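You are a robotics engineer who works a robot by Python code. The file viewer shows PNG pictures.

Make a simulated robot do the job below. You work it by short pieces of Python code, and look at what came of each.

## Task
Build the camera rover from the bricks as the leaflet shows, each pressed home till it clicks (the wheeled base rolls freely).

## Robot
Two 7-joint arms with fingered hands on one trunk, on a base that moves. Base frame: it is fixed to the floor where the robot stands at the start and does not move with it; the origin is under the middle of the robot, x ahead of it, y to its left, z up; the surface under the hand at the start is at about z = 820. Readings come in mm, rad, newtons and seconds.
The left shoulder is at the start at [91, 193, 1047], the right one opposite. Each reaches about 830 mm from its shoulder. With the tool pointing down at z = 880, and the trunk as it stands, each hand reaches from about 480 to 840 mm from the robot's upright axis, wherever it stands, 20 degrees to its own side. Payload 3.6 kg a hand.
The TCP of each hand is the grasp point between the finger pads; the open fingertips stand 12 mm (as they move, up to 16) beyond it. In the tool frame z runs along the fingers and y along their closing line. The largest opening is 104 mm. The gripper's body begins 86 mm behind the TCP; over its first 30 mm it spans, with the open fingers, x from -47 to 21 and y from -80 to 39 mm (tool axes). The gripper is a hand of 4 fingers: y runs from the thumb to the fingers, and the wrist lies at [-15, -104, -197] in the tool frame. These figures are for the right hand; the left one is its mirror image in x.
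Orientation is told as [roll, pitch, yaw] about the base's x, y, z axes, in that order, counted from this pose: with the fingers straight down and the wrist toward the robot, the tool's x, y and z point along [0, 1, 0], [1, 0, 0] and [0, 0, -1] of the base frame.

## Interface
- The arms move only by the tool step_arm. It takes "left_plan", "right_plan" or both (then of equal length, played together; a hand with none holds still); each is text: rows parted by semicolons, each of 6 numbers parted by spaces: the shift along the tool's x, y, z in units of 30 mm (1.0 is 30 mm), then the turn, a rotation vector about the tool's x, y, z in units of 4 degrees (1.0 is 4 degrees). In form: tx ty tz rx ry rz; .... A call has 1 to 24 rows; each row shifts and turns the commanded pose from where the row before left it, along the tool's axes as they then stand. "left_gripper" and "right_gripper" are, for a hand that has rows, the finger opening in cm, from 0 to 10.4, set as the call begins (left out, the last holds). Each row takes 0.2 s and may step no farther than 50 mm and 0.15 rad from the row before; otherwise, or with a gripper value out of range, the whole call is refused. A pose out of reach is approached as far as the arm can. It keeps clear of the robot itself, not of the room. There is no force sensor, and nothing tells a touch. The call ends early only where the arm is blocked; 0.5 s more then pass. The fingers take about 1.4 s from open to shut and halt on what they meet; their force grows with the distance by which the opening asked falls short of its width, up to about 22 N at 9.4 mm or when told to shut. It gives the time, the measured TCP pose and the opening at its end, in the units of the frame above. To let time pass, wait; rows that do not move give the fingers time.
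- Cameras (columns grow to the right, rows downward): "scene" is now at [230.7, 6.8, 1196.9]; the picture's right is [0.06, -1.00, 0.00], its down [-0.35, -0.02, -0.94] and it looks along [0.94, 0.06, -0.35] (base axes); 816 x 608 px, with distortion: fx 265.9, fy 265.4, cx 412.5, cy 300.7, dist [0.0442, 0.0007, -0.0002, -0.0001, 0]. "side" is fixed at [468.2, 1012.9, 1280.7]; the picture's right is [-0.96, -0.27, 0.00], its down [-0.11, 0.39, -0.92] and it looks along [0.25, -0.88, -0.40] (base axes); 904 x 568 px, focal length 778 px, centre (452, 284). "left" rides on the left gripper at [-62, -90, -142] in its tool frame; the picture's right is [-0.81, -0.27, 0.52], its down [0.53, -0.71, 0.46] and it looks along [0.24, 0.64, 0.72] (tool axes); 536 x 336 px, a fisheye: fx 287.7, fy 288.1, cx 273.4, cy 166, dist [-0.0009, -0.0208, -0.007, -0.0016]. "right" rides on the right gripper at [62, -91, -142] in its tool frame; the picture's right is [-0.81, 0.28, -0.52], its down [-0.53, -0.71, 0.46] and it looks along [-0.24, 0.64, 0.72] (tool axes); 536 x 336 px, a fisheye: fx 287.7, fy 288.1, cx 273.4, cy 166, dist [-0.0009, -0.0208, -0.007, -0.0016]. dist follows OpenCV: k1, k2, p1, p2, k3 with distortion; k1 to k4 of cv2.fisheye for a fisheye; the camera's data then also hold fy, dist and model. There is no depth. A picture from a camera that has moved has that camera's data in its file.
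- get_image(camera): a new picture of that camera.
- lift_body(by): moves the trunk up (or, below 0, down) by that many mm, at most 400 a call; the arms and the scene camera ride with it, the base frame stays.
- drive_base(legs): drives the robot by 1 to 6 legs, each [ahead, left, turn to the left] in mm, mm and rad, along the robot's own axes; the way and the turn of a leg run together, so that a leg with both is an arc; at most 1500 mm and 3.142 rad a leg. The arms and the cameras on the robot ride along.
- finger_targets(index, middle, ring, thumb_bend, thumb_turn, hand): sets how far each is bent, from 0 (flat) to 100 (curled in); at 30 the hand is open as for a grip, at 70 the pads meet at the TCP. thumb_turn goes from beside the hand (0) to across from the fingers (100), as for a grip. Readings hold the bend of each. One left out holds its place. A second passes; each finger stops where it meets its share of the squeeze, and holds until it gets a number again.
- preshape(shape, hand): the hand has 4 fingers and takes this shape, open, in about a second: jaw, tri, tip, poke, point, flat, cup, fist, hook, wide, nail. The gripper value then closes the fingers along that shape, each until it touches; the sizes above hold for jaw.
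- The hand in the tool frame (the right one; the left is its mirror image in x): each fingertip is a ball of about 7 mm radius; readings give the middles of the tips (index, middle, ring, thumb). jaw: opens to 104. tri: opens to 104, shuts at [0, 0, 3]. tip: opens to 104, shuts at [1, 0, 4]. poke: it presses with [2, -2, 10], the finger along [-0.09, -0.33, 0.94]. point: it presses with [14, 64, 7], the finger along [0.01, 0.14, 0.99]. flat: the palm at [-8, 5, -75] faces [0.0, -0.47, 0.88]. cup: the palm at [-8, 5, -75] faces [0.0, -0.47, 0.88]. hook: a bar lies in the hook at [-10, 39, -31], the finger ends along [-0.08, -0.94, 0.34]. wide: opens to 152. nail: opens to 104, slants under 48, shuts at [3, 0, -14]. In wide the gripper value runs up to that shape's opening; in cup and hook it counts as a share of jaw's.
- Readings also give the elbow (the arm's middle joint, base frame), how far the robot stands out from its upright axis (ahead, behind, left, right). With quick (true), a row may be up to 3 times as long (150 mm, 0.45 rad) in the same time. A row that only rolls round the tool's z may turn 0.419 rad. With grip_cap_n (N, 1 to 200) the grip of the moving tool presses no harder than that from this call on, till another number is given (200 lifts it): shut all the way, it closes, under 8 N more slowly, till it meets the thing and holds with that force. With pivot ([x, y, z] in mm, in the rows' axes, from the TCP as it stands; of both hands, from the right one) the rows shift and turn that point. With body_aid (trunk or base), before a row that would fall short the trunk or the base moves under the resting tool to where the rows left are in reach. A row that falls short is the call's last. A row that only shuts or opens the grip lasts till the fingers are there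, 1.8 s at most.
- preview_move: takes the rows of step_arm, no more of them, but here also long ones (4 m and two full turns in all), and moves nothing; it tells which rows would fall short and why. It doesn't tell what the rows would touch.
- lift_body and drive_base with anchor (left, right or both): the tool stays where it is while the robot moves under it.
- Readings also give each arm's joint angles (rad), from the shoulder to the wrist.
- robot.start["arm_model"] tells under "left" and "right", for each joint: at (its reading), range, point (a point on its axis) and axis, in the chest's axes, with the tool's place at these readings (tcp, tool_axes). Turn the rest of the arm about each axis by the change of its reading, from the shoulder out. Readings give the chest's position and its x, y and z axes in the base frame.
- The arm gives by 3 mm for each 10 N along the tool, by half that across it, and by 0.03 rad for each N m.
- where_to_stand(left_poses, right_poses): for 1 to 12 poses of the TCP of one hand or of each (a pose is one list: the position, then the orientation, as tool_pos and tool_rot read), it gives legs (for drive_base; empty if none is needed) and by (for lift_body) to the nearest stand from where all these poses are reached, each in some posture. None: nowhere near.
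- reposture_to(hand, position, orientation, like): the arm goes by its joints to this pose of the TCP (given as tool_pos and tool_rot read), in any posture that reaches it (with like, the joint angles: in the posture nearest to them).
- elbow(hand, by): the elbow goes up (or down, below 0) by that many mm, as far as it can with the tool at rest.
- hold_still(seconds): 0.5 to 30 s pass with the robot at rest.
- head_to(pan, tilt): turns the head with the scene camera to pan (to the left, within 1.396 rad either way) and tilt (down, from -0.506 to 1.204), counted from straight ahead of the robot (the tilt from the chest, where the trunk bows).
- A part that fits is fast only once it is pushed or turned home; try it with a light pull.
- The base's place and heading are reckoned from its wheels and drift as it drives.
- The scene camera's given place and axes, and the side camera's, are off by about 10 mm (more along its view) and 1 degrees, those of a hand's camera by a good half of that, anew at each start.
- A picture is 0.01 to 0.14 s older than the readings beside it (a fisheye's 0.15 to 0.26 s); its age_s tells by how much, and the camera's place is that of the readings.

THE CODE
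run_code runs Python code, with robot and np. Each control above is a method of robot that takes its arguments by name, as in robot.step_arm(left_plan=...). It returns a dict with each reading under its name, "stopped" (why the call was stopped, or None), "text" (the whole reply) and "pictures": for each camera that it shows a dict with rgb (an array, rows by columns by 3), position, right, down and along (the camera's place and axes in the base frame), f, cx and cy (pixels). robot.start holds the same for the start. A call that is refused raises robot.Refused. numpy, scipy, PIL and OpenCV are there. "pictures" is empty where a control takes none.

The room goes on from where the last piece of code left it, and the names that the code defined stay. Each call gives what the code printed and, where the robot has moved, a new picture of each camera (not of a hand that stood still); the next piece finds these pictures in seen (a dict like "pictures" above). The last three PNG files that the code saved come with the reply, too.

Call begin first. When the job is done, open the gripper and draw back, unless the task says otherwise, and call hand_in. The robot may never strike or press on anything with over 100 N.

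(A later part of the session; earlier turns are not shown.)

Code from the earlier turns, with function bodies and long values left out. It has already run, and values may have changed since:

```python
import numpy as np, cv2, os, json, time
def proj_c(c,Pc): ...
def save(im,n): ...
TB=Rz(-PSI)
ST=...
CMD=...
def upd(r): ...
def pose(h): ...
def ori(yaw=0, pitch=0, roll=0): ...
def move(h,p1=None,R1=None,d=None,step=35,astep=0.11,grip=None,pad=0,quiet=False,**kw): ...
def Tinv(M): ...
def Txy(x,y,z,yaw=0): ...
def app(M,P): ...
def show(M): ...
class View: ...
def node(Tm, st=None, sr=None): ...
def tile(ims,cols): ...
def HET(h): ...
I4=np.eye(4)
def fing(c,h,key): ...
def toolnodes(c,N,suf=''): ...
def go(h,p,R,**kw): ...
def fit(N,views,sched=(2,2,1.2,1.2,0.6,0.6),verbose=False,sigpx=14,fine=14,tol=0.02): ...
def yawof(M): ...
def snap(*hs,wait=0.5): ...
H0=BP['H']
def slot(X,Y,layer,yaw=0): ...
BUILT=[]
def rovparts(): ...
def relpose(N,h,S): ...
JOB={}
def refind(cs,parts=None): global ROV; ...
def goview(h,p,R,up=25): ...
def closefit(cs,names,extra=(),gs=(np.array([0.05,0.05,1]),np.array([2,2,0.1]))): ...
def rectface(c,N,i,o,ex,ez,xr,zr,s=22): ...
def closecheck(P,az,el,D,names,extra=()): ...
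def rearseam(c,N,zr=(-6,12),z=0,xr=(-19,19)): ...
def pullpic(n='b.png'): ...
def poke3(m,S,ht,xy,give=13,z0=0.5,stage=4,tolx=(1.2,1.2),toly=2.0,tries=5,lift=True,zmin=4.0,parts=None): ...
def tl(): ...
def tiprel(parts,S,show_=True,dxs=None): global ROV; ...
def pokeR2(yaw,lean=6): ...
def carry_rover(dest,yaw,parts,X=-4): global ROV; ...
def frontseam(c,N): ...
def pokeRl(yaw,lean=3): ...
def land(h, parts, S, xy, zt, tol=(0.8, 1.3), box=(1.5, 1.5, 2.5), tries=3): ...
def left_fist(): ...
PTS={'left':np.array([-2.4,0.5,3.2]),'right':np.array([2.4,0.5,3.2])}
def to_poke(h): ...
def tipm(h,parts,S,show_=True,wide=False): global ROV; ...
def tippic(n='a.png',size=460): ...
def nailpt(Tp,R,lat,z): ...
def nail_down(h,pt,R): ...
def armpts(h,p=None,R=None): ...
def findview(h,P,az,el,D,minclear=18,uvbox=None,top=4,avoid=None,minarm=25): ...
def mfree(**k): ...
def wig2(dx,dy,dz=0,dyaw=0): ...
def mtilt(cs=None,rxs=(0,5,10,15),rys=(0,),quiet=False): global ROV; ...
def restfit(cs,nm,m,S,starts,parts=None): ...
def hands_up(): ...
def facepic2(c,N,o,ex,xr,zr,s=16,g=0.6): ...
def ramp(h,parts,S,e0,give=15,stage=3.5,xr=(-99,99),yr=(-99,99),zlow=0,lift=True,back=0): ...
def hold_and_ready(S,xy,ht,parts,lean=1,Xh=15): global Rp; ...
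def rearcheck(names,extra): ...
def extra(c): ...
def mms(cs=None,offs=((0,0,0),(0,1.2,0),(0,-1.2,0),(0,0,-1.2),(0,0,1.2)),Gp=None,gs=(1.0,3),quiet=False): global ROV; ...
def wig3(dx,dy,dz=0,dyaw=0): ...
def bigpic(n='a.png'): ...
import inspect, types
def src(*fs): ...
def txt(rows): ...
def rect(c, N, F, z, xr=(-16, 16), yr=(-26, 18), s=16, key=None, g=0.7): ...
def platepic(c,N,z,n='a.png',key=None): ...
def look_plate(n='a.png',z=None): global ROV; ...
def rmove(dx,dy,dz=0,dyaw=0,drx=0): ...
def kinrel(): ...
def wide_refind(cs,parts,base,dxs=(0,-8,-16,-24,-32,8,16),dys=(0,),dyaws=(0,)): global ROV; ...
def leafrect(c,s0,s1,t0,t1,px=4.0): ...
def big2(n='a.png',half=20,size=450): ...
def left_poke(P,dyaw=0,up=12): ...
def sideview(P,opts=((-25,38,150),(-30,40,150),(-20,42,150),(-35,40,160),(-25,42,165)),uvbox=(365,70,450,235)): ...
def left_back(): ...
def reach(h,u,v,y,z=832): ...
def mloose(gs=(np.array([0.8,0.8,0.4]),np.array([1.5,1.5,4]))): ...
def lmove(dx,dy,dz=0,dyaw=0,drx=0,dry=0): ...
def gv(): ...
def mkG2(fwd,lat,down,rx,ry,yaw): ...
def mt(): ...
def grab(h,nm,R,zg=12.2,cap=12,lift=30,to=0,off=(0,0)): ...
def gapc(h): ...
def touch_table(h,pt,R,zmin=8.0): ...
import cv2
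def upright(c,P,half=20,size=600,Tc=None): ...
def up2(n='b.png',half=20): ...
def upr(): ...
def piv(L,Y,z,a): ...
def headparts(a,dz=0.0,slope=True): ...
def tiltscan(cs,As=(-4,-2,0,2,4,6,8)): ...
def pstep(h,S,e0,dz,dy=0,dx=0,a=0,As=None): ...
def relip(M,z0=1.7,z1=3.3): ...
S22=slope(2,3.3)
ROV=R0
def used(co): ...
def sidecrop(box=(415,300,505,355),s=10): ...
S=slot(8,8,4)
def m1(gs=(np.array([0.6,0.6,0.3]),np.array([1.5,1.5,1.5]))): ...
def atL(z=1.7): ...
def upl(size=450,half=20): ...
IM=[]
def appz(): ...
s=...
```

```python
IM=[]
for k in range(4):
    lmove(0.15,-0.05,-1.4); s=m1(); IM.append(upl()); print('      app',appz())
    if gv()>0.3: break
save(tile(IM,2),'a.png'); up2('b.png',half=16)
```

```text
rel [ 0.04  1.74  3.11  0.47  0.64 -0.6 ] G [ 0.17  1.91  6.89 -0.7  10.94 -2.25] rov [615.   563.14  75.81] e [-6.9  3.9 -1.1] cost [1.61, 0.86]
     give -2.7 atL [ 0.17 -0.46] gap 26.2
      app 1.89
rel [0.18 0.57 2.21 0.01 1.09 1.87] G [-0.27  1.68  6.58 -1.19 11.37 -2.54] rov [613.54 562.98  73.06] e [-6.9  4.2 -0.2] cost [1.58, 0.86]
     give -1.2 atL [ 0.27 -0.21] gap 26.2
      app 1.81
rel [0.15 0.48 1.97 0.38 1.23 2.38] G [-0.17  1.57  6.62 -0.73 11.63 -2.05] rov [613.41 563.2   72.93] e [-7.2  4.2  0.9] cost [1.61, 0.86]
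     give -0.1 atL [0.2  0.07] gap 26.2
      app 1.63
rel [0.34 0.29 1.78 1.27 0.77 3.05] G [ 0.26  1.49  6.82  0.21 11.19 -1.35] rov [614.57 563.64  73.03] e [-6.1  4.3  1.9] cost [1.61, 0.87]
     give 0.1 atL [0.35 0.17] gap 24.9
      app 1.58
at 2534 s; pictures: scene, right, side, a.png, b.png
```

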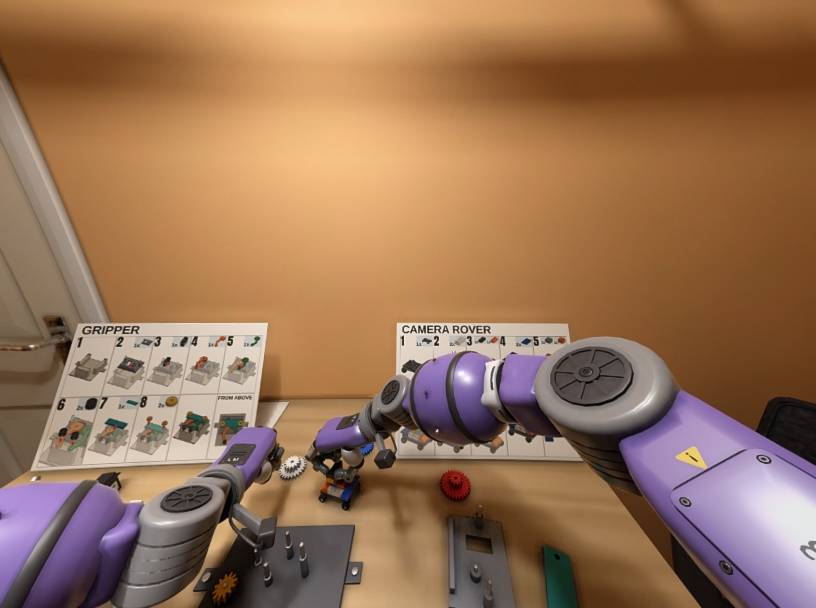

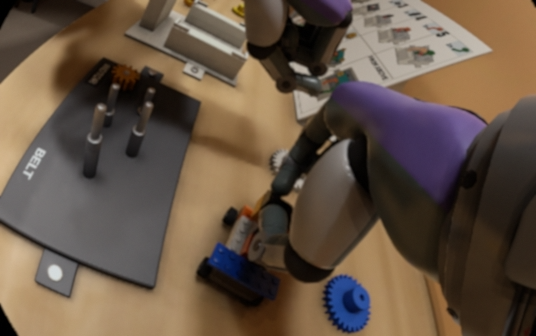

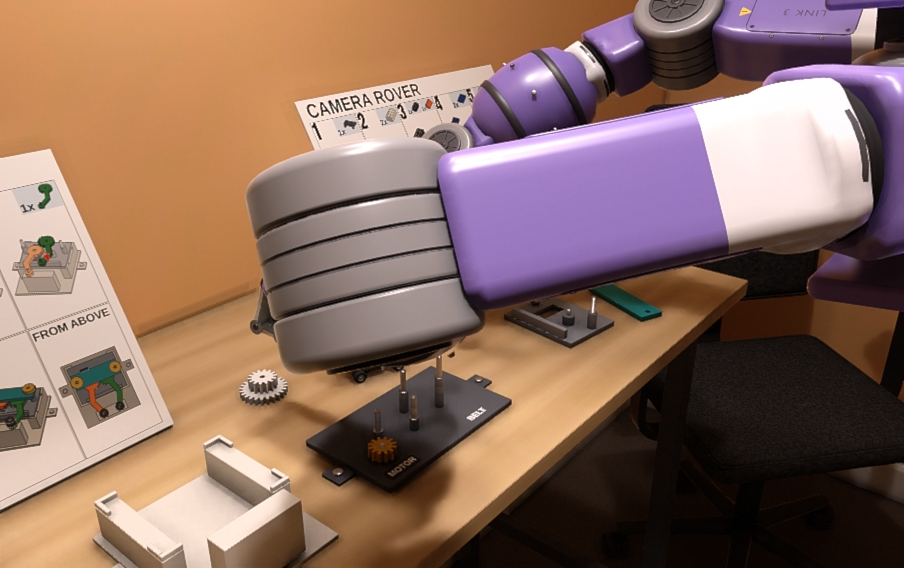

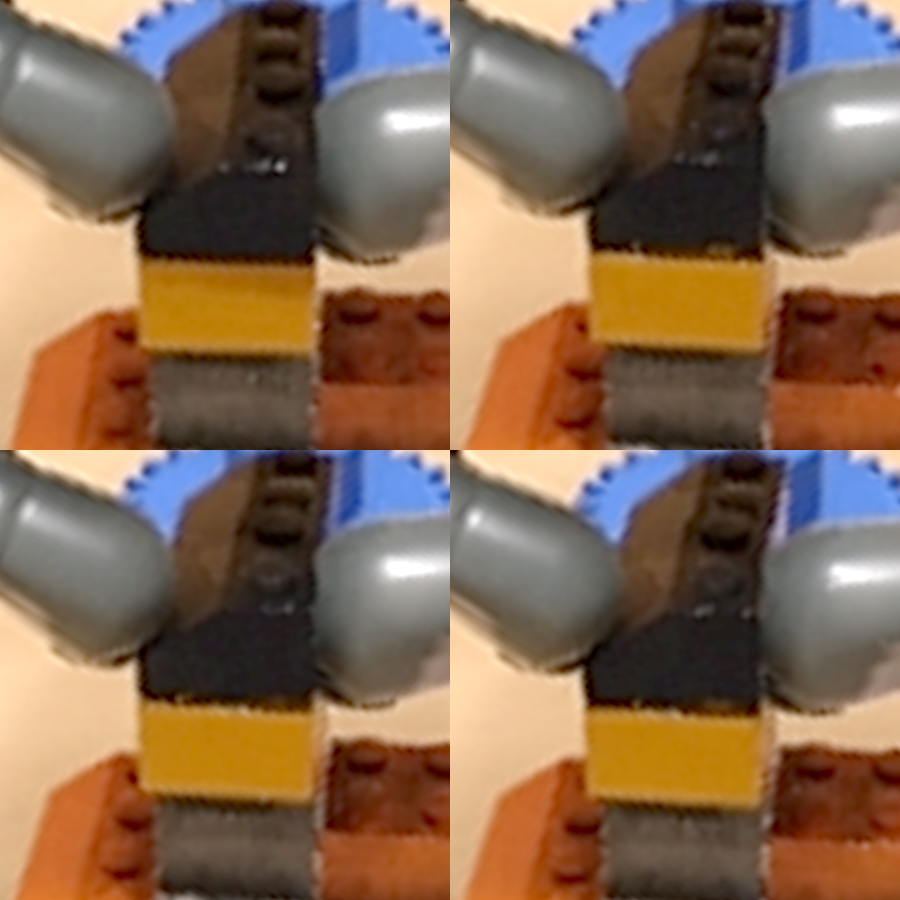

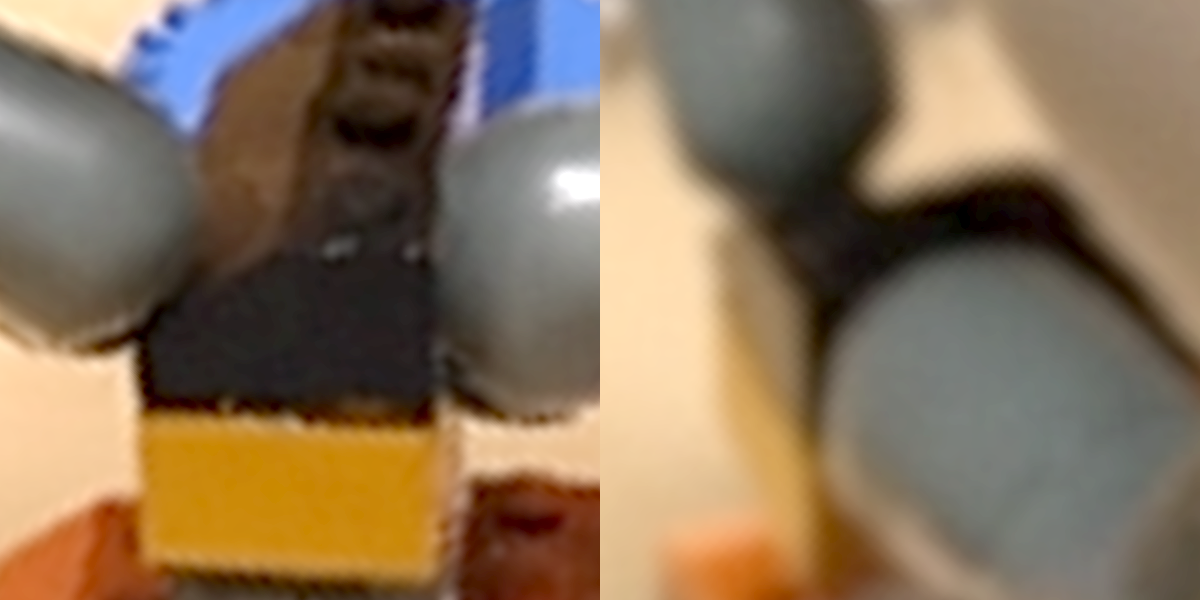

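```python
def prof(cs,N,lab=''):
    c=cs[0]; Ci=Tinv(N['left']['T']@HET('left'))@N['rov']['T']; s_=40
    xs=np.arange(-12,12,1/s_); zs=np.arange(13,-12,-1/s_); X,Z=np.meshgrid(xs,zs)
    Pp=np.array([8,15.9,H0+38.4])+X.reshape(-1,1)*[-1,0,0]+Z.reshape(-1,1)*[0,0,1]; uv=proj_c(c,app(Ci,Pp)).astype(np.float32).reshape(len(zs),len(xs),2)
    im=cv2.remap(c['rgb'],uv[...,0],uv[...,1],cv2.INTER_CUBIC).astype(float); im=(255*np.clip(im/np.percentile(im,95),0,1)**0.5).astype(np.uint8)
    for z in(-9.6,0,9.6): 
        y=int((13-z)*s_); im[y,::8]=(0,255,255); im[y,1::8]=(0,255,255)
    for x in(-7.9,7.9):
        y=int((12+x)*s_); im[::8,y]=(0,255,255); im[1::8,y]=(0,255,255)
    return cv2.resize(im,None,fx=0.6,fy=0.6,interpolation=cv2.INTER_AREA)
p0=prof(JOB['cs'],JOB['N'])
move('right',d=[0,0,5.0],step=2,quiet=True); cs=snap('left','right')
N={'rov':node(ROV,[2,2,3],[3,3,2])}; toolnodes(cs[0],N); N['g']=node(JOB['G'],np.array([0.6,0.6,0.5]),np.array([1.5,1.5,1.5])); objs=[(['rov'],rovparts()),(['right','g'],[(S22,I4)])]
vs=[View(c,[c['name'],HET(c['name'])],objs,fing(c,'left','left')+fing(c,'right','right'),extra=extra(c),pad=12,S=3) for c in cs]
fit(N,vs,(3,2,2,1.2,1.2,0.6),fine=8); print(show(relpose(N,'right',S)),show(N['rov']['T']),gv(),gapc('right'))
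save(np.hstack([p0,prof(cs,N)]),'a.png')
```

```text
[ 0.17  0.47  1.28 -2.55  0.12  2.55] [613.7  563.94 819.66   1.42   0.    73.09] -2.6 (np.float64(26.3), np.float64(-1.3499999999999996))
at 2535 s; pictures: scene, side, a.png
```

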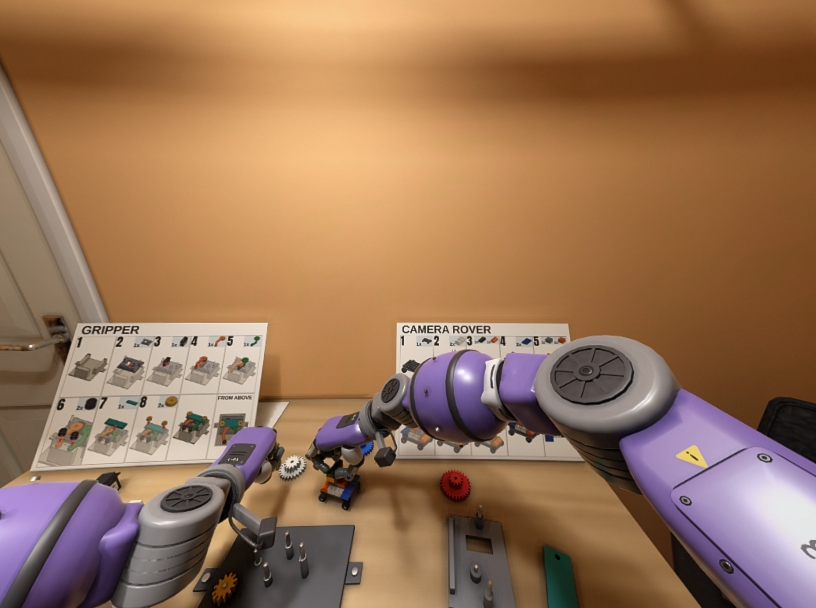

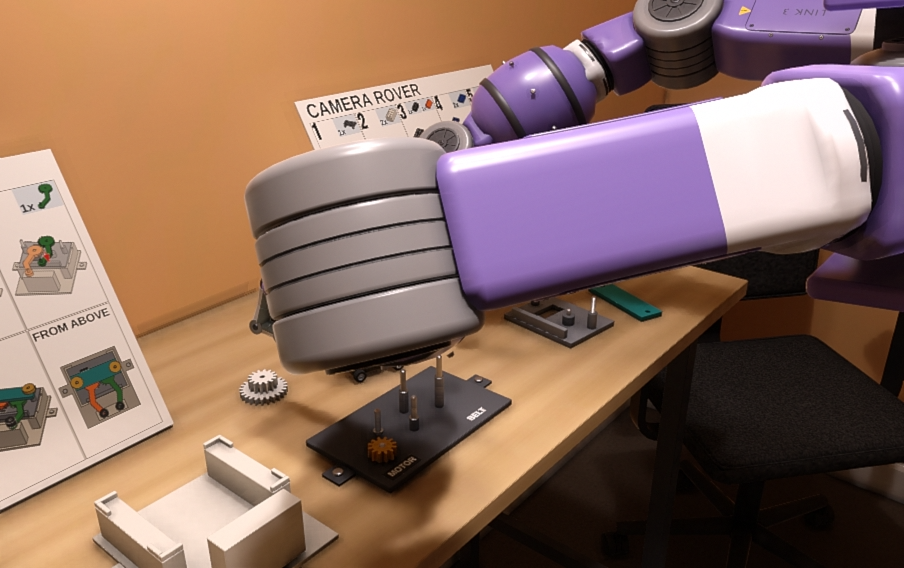

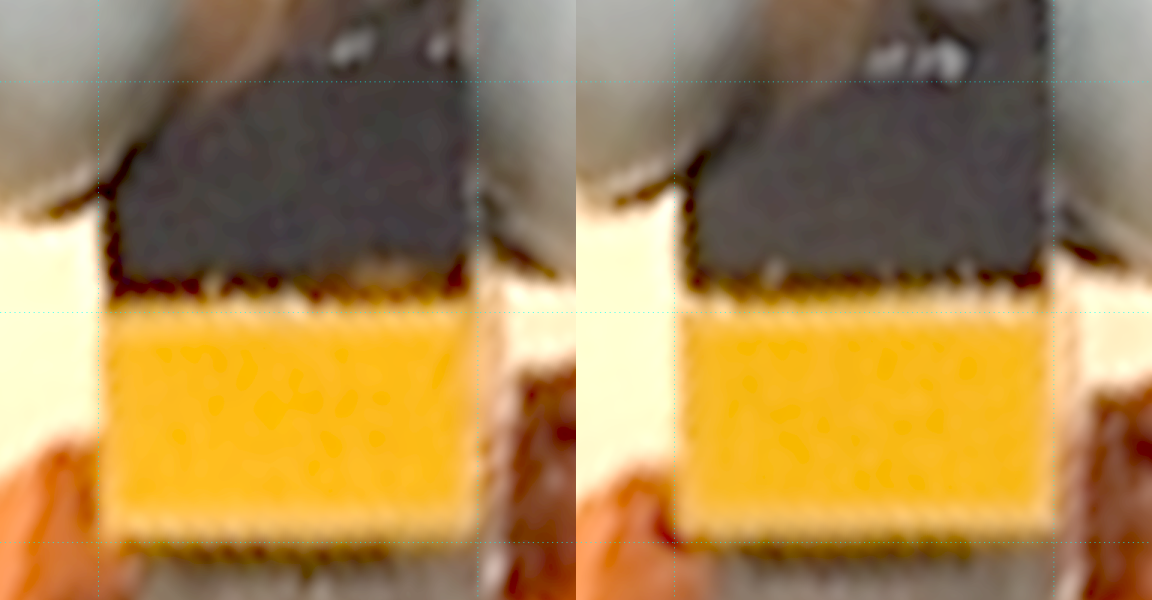

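```python
move('right',d=[0,0,-5.0],step=1.5,quiet=True); s=m1(); p0=prof(JOB['cs'],JOB['N'])
move('right',d=[0,0,2.6],step=1.5,quiet=True); print(gv())
move('right',grip=27,pad=4,quiet=True); cs=snap('left','right'); print(gapc('right'))
move('right',d=[0,0,16],step=3,quiet=True); move('right',d=[0,0,30],step=7,quiet=True)
cs=snap('left','right'); L,N,vs=restfit(cs[:1],'slope1',S22,S,[Txy(0,0,1.1),Txy(0,0,1.7)])
Pv=app(ROV@S,[0,0,2])[0]; save(tile([upright(c_,Pv,24,600) for c_ in cs],2),'b.png')
save(np.hstack([p0,facepic2(cs[0],N,[8,15.9,H0+38.4],[-1,0,0],(-12,12),(-12,13),s=24,g=0.5)[:600]]),'a.png')
```

```text
rel [0.21 0.45 1.5  0.6  0.94 2.7 ] G [-0.32  1.67  6.39 -0.51 11.34 -1.79] rov [614.26 564.05  72.98] e [-6.3  5.   2.1] cost [1.58, 0.86]
     give 0.7 atL [0.17 0.77] gap 25.2
-1.6
(np.float64(41.900000000000006), np.float64(-0.15000000000000036))
slope1 [ 0.69 -3.49 -1.16 -3.96  2.02  1.33] sd [0.16 0.86 0.48 0.91 0.66 0.55]
slope1 [ 0.66 -3.37 -1.67 -3.98  2.03  1.26] sd [0.16 0.86 0.48 0.91 0.66 0.55]
[(1.532, [0.66, -3.37, 0.03, -3.98, 2.03, 1.26]), (1.534, [0.69, -3.49, -0.06, -3.96, 2.02, 1.33])]
at 2544 s; pictures: scene, right, side, b.png, a.png
```

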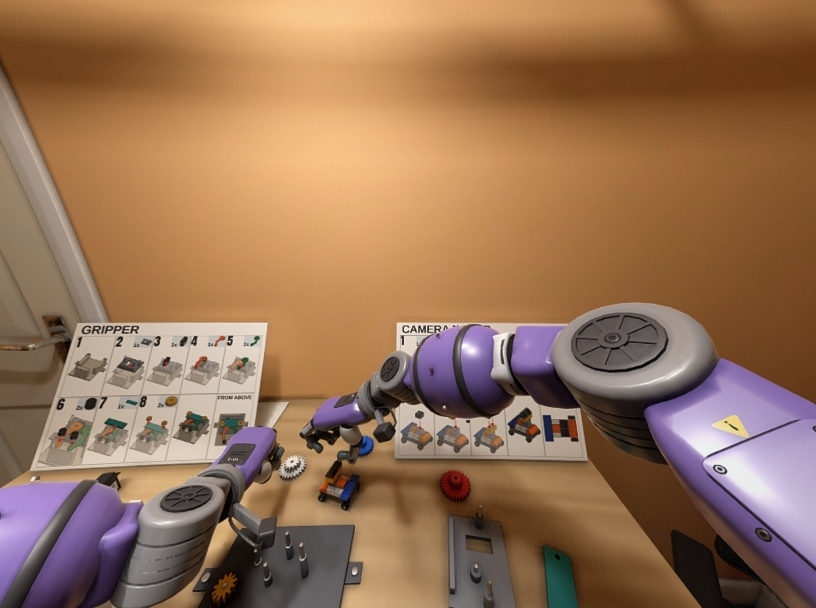

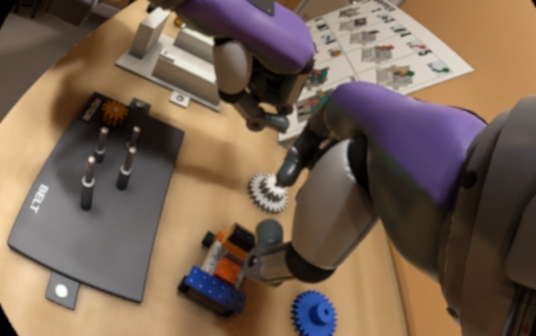

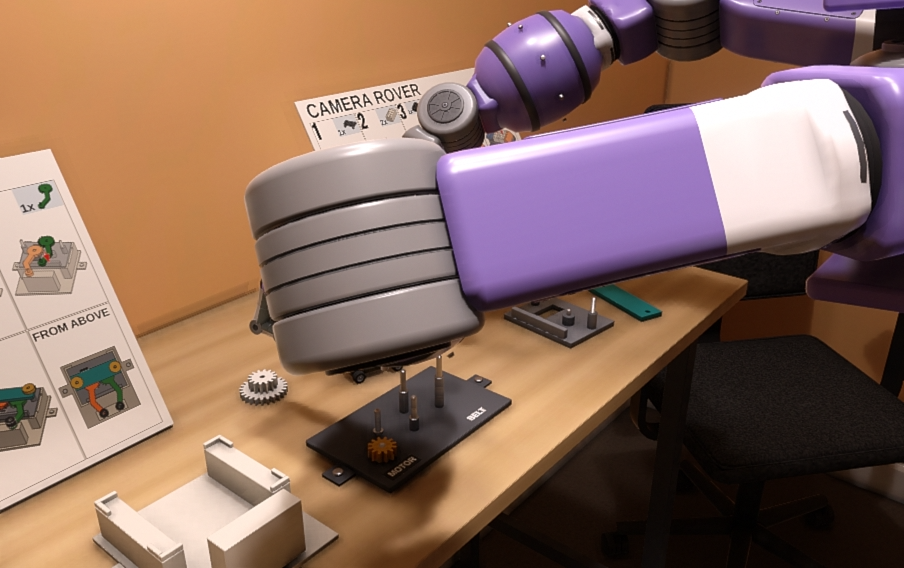

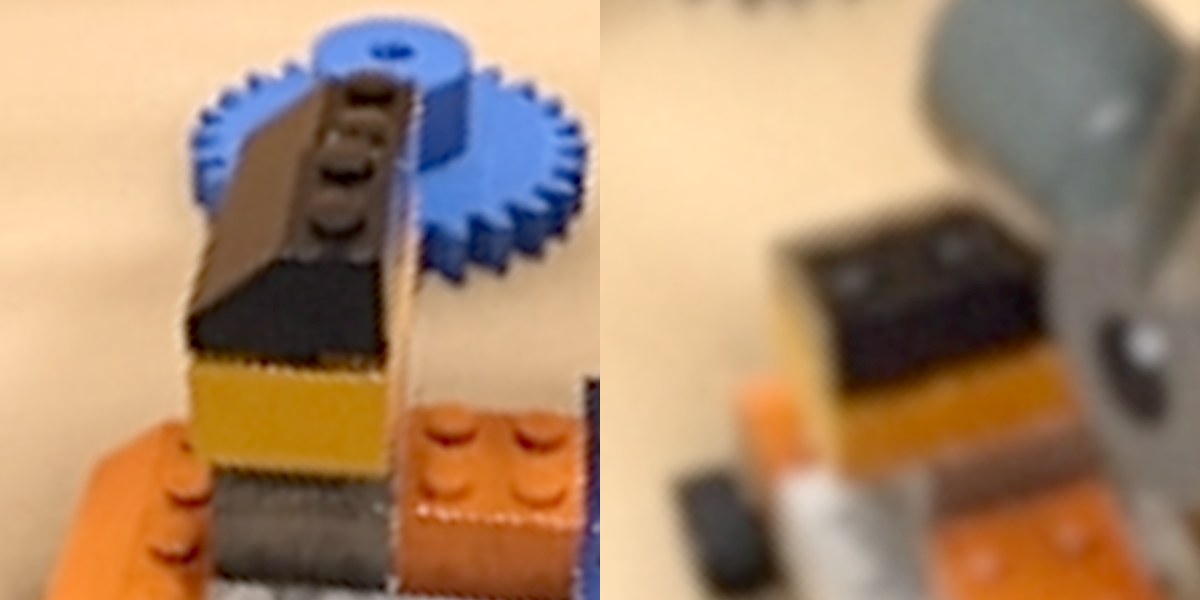

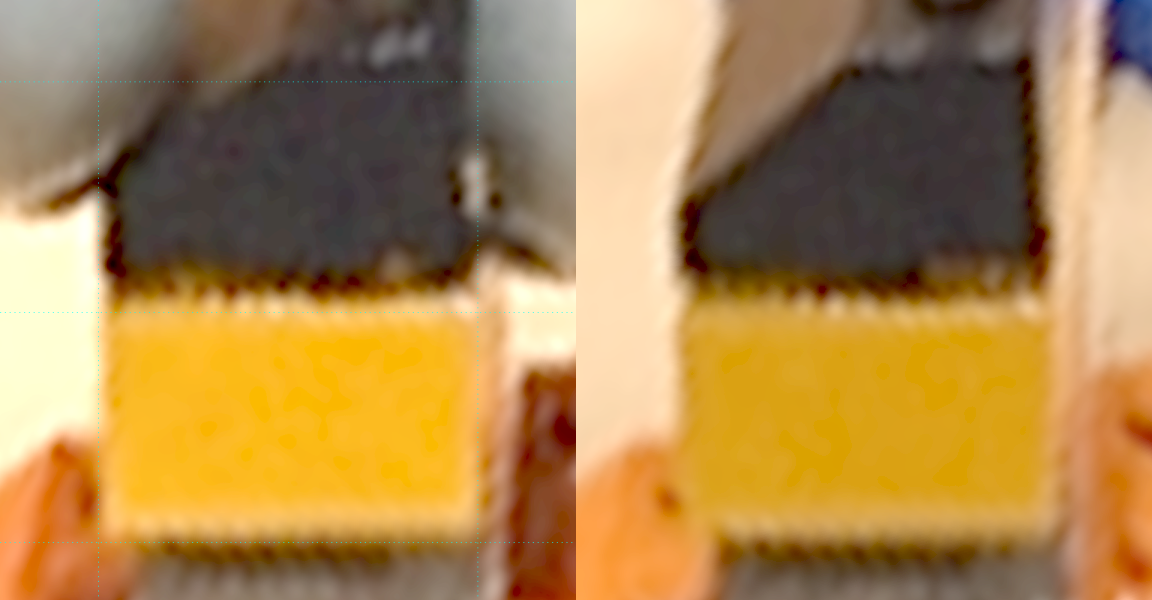

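```python
move('right',d=[0,0,15],step=8,quiet=True); go('right',[590,430,965],ori(60,-20),quiet=True,astep=0.09)
upd(robot.preshape(shape='tip',hand='right')); upd(robot.preshape(shape='fist',hand='right'))
BUILT.append(('slope1',S22,S@Txy(0,0,1.0)))
Pv=app(ROV,[8,0,H0+38])[0]
for az,el_,D in ((60,22,210),(60,25,200),(55,25,200)):
    r=findview('right',Pv,az,el_,D,top=1); print(az,el_,D,[x[2] for x in r])
    if r: break
goview('right',*r[0][:2])
parts=rovparts(); cs=snap('left','right'); refind(cs,parts)
left_poke(app(ROV@S,[2,-1,18.7])[0],up=16)
t,cs,N,vs=tipm('left',parts,S); tippic()
```

```text
60 22 210 [{'clear': 36, 'hand': 127, 'ypr': (62, -40, -16), 'uv': [126.0, 151.0], 'mg': 0.85, 'arm': 56, 'p': [676.0, 494.0, 919.0]}]
rover [614.02 565.34  72.65] [1.28, 1.27, 1.27, 1.85, 1.38]
left [-1.9  1.   2.9] [ -6.   -3.  -40.8] [71.0, 93.0, 95.0, 100.0, 100.0]
   tip [-6.4  1.4 26.4] rov [613.58 565.21  73.02] give -8.7 cost [1.26, 1.09] [-2.0, -0.7, 2.6]
at 2560 s; pictures: scene, right, left, side, a.png
```

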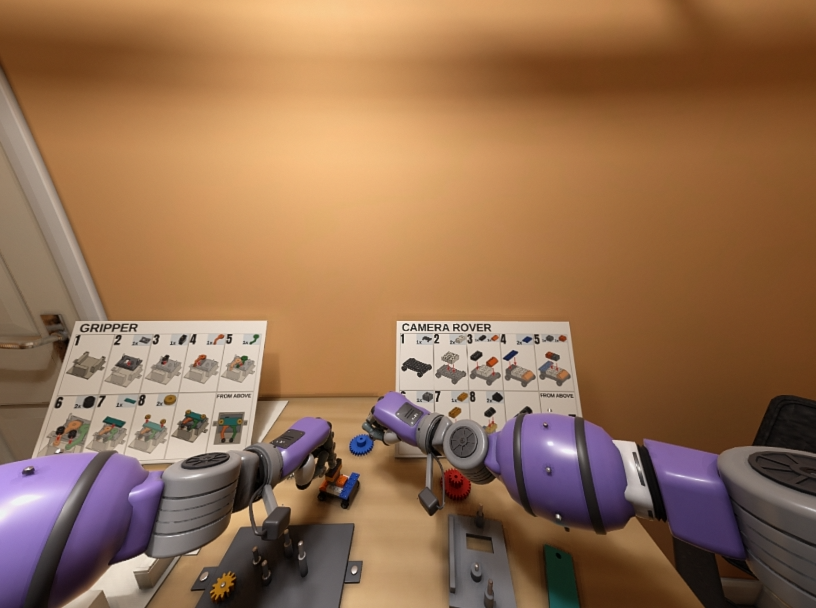

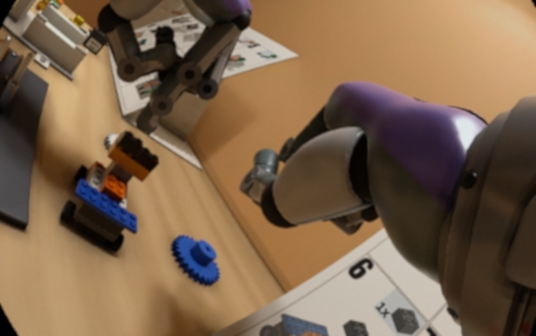

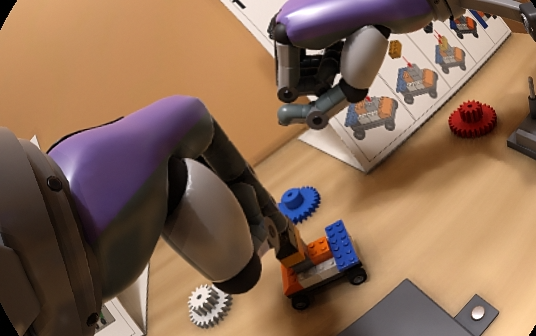

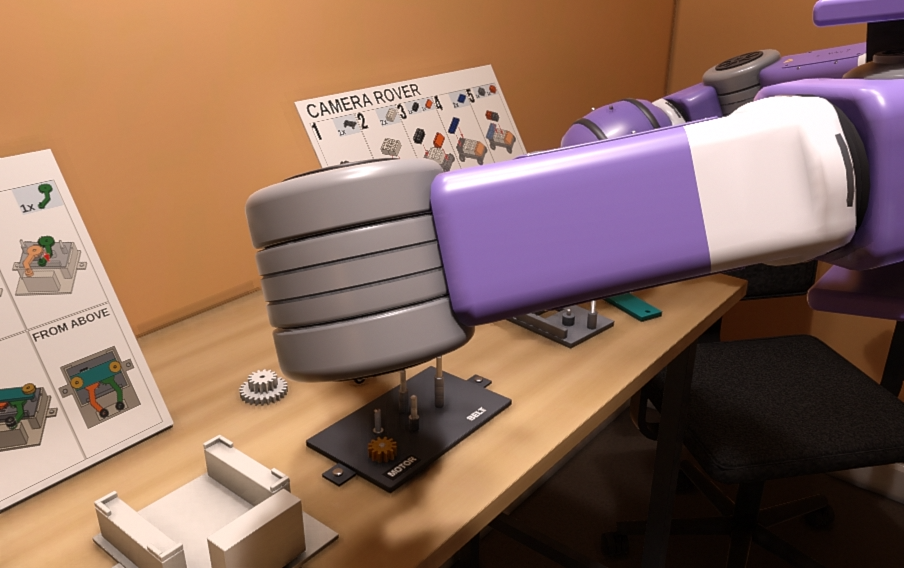

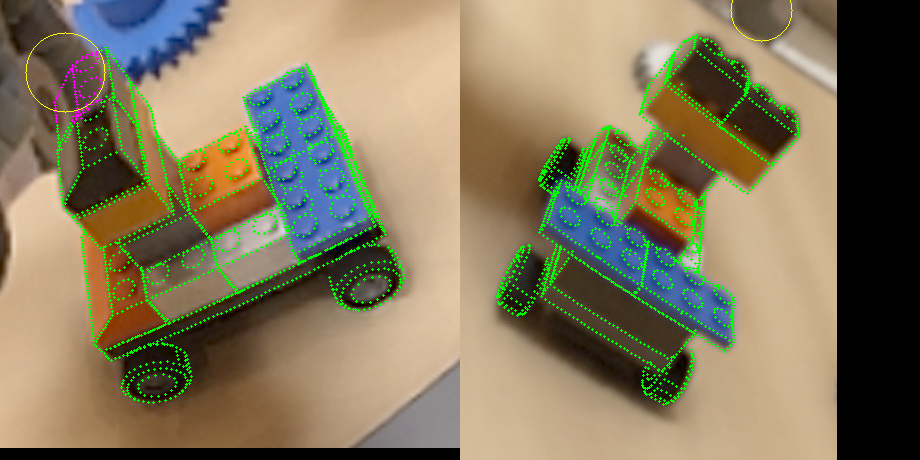

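```python
print(TB@np.array(ST['left_elbow']))
el=land('left',parts,S,(-1.6,-0.2),18.0,tol=(0.6,0.8),box=(1.0,1.3,1.5)); print(el)
t,cs,N,vs=tipm('left',parts,S); tippic()
Pv=app(ROV,[8,0,H0+44])[0]; save(tile([upright(c_,Pv,24,500) for c_ in cs],2),'b.png')
```

```text
[ 290.918  875.526 1134.7  ]
  hover [-1.7 -0.  20.5] touch [-1.8  0.4 18.6] give 2.0 [-1.8, 1.5, 2.7]
-6.0
   tip [-2.2  0.4 18.5] rov [614.05 565.42  73.12] give -4.0 cost [1.27, 1.07] [-1.8, 1.5, 2.7]
at 2566 s; pictures: scene, left, side, a.png, b.png
```

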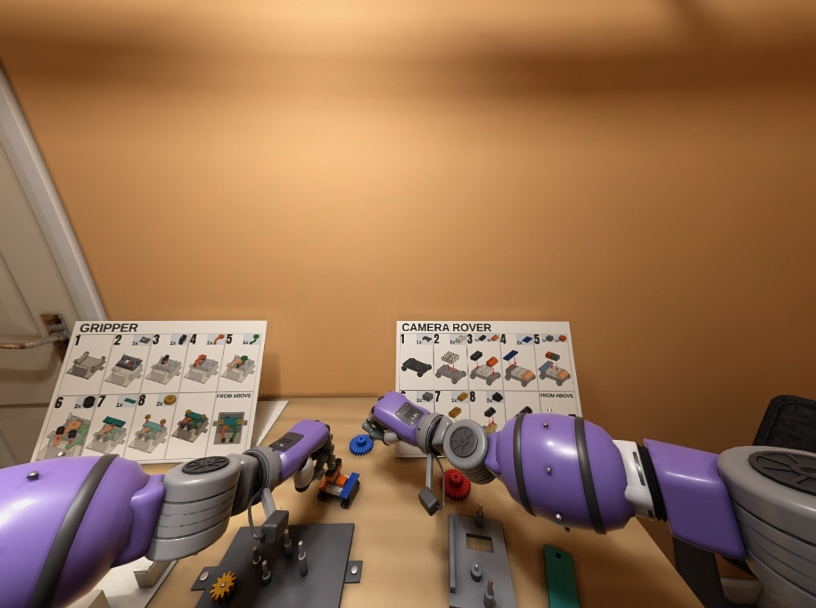

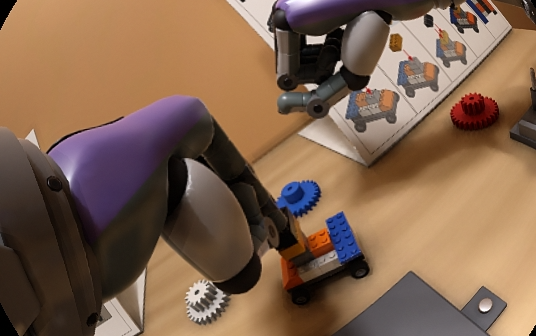

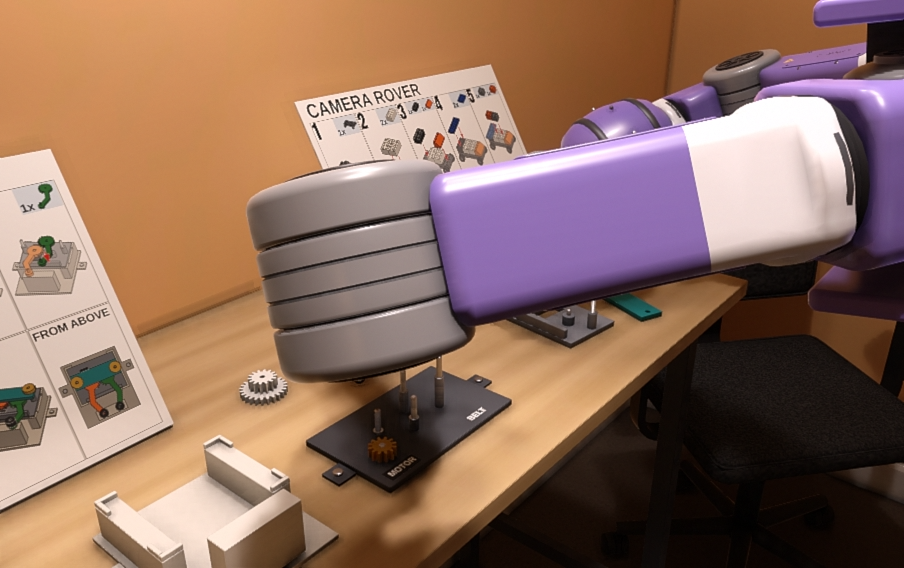

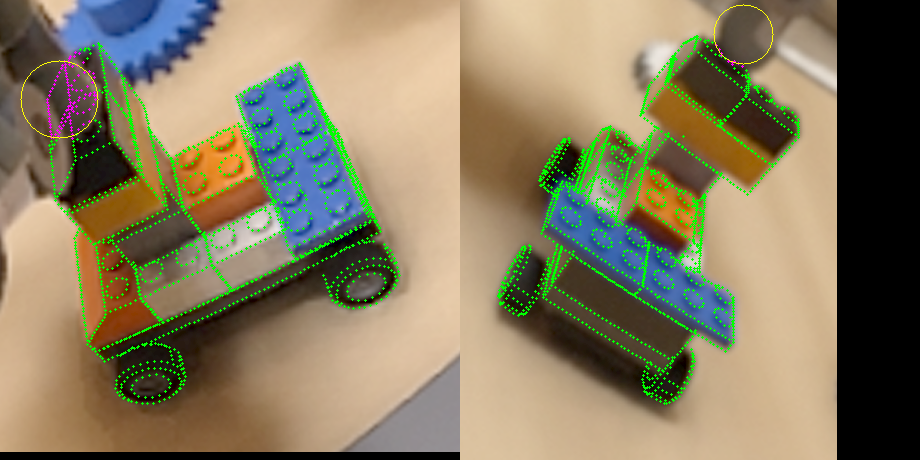

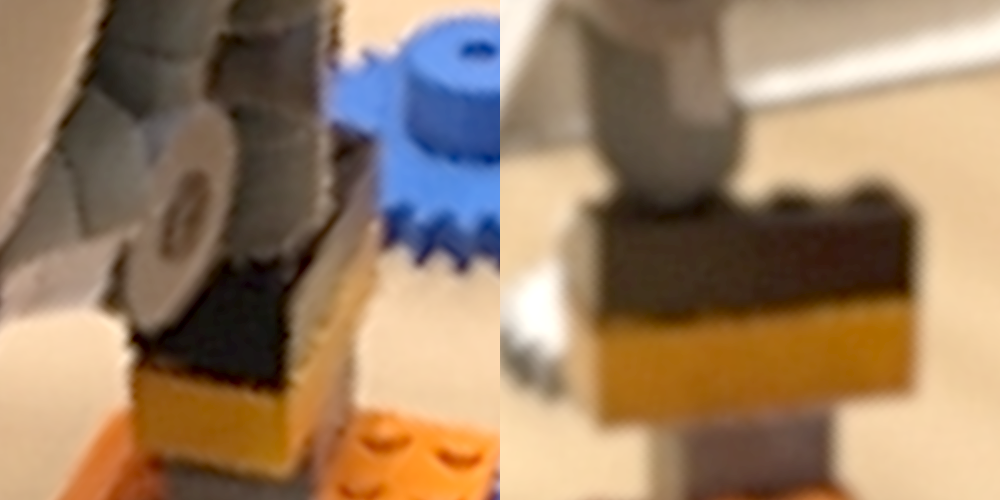

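```python
TOPS=[(slot(8,-8,4),0.0),(slot(8,8,4),0.5)]; IM=[]; As=(-4,-2,0,2,4)
def pstep(h,S,e0,dz,dy=0,dx=0,a=0,As=None):
    move(h,d=ROV[:3,:3]@[dx,dy,-dz],step=1.25,quiet=True)
    t,cs,N,vs=tipm(h,headparts(a),S,False); cur=(pose(h)[0]-CMD[h][0])[2]-e0
    ta=tiltscan(cs,As) if As else (0,)
    print('   ~%d N tip'%(cur/0.3),t.round(1),'rov',show(ROV)[[0,1,5]],ST[h+'_fingertips'][0],'tilt',ta)
    IM.append(upright(cs[1],app(ROV,[8,0,H0+40])[0],24,400)); return t,cur,cs,ta[0]
for k in range(3):
    t,cur,cs,ta=pstep('left',S,-5.3,2.5,As=As)
    if t[2]<16.3 or not -4.5<t[0]<0.5 or abs(ta)>2.5 or abs(ST['left_fingertips'][0][1]-0.5)>3: print('stop'); break
save(tile(IM,3),'b.png')
```

```text
~1 N tip [ 1.3  0.1 16.3] rov [613.24 562.93  73.07] [-2.4, 1.7, 4.5] tilt (-0.5, array([1.25, 1.19, 1.18, 1.2 , 1.28]))
stop
at 2568 s; pictures: scene, side, b.png
```

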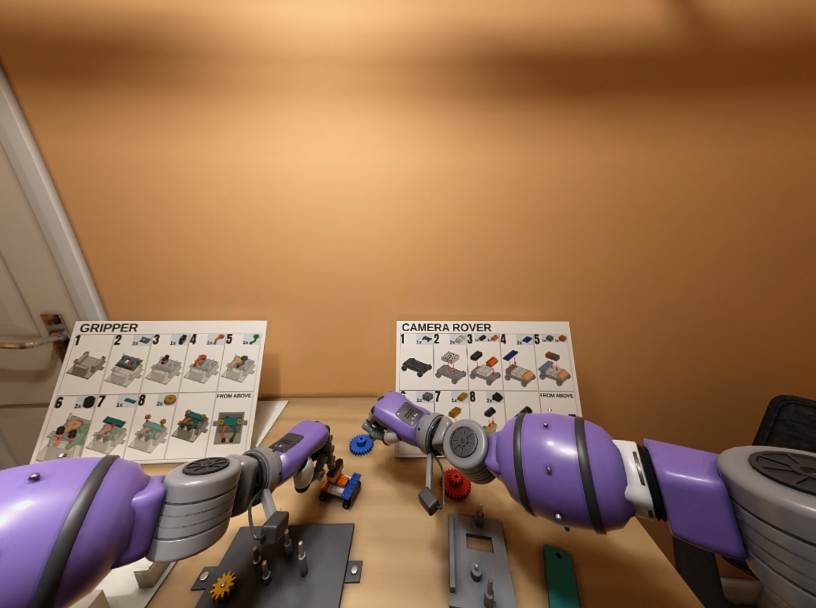

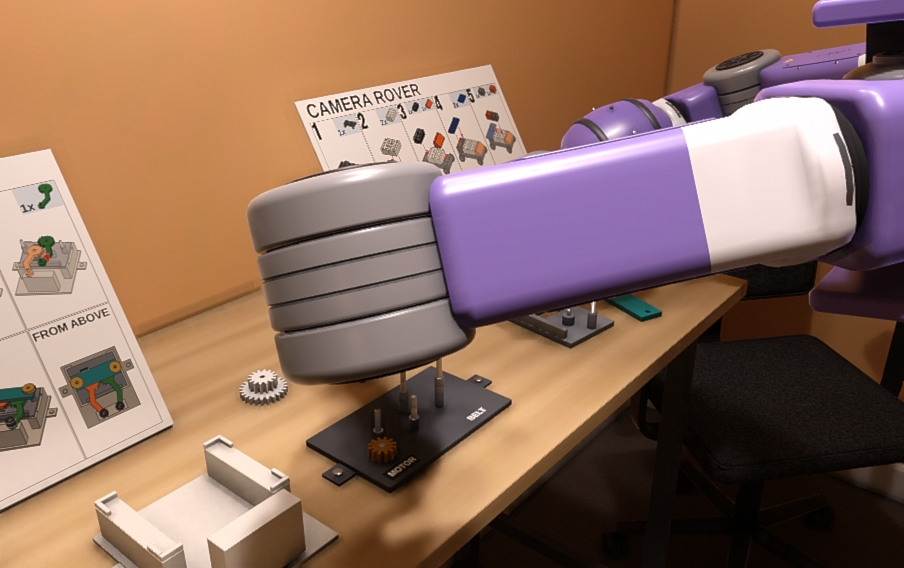

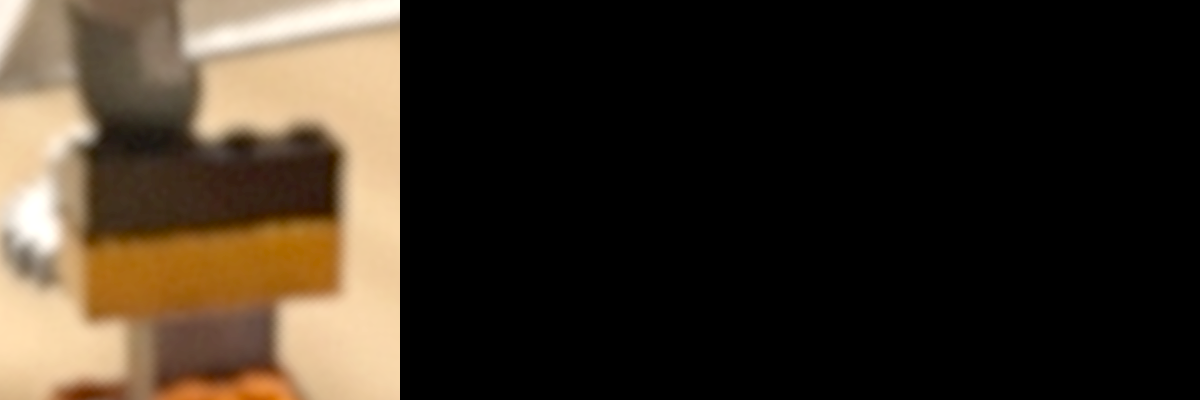

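```python
move('left',d=[0,0,4],step=1.3,quiet=True); move('left',d=[0,0,22],step=5,quiet=True)
t,cs,N,vs=tipm('left',headparts(0),S)
BUILT[-1]=('slope1',S22,S)
N,vs=inspect(cs,BUILT,['slope1','slope2'],N['o']['T'],gs=(np.array([0.3,0.3,1.0]),np.array([4,4,0.5])),zs=1.0)
a=facepic2(cs[0],N,[8,15.9,H0+38.4],[-1,0,0],(-12,12),(-12,13),s=24,g=0.5); b=facepic2(cs[1],N,[0.1,0,H0+38.4],[0,-1,0],(-18,18),(-12,13),s=24,g=0.5) if False else upright(cs[1],app(ROV,[8,0,H0+40])[0],20,600)
save(np.hstack([a[:600],b]),'a.png')
```

```text
tip [ 2.9 -0.6 40.2] rov [613.09 560.47  73.03] give -5.2 cost [1.26, 1.09] [-1.3, -0.2, 3.5]
slope1 [ 0.1  -0.04  1.11  1.45 -0.41  0.42] sd [0.1  0.13 0.12 0.61 0.59 0.35]
slope2 [0.09 0.52 0.67 1.05 1.88 0.  ] sd [0.13 0.13 0.14 0.77 0.83 0.47]
at 2571 s; pictures: scene, left, side, a.png
```

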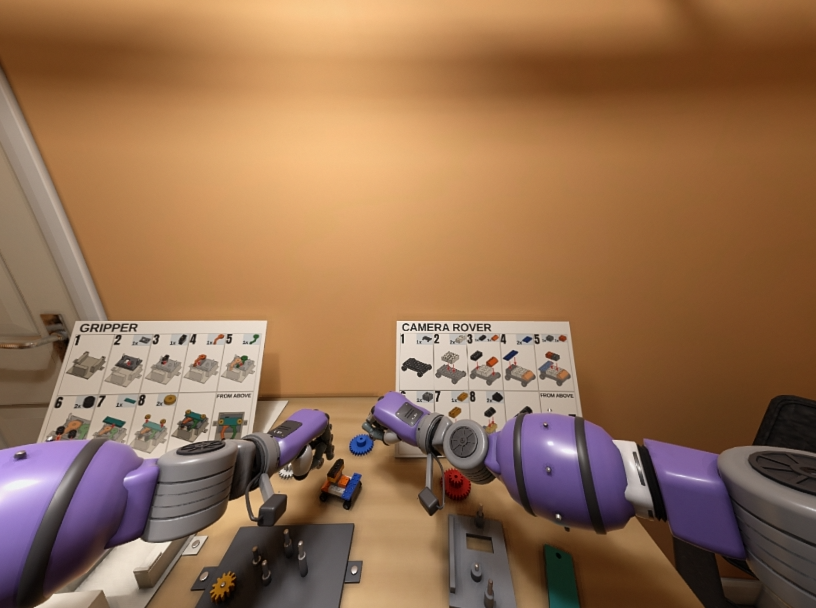

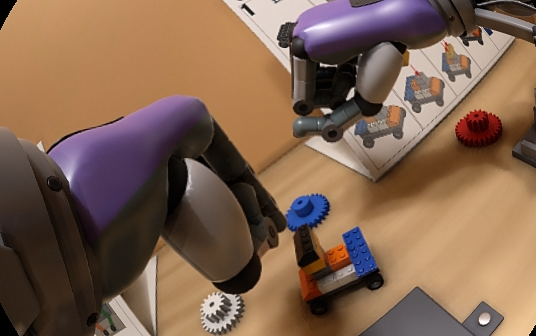

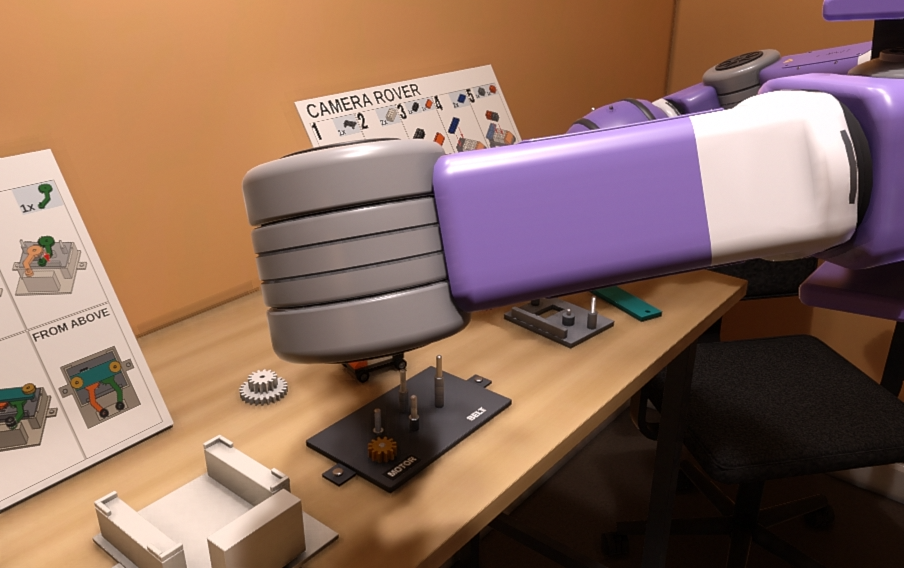

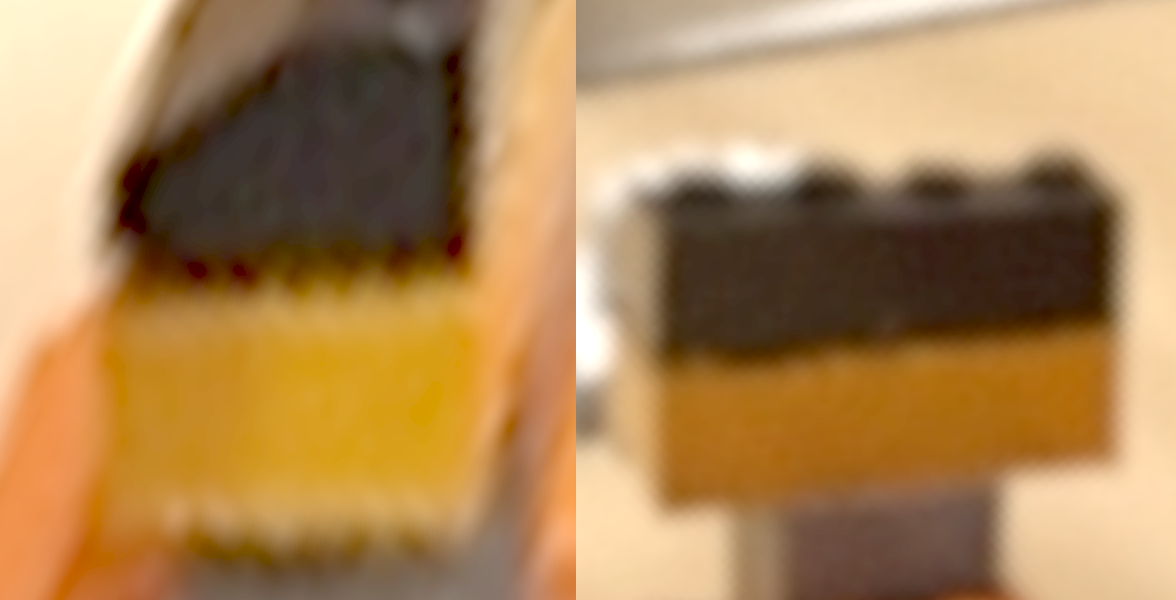

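```python
TOPS=[(slot(8,-8,4),0.0),(slot(8,8,4),1.0)]; parts=headparts(0)
Rl=pokeRl(yawof(ROV)-90,7.0); tipw=CMD['left'][0]+CMD['left'][1]@PTS['left']
move('left',tipw-Rl@PTS['left']+ROV[:3,:3]@[-5,2,-13],Rl,step=6,quiet=True)
el=land('left',parts,S,(-2.9,2.2),18.6,tol=(0.5,0.6),box=(0.9,0.9,1.5)); print(el)
t,cs,N,vs=tipm('left',parts,S); tippic()
Pv=app(ROV,[8,0,H0+44])[0]; save(tile([upright(c_,Pv,24,500) for c_ in cs],2),'b.png')
```

```text
hover [-2.7  2.5 21.3] touch [-1.8  2.2 18.3] give -0.6 [-1.5, 1.3, 2.9]
  hover [-2.5  2.7 21.6] touch [-3.   2.1 18.7] give -0.4 [-2.2, -0.3, 2.2]
-6.0
   tip [-3.   2.1 18.6] rov [612.97 561.07  73.14] give -6.4 cost [1.28, 1.08] [-2.2, -0.3, 2.2]
at 2579 s; pictures: scene, left, side, a.png, b.png
```

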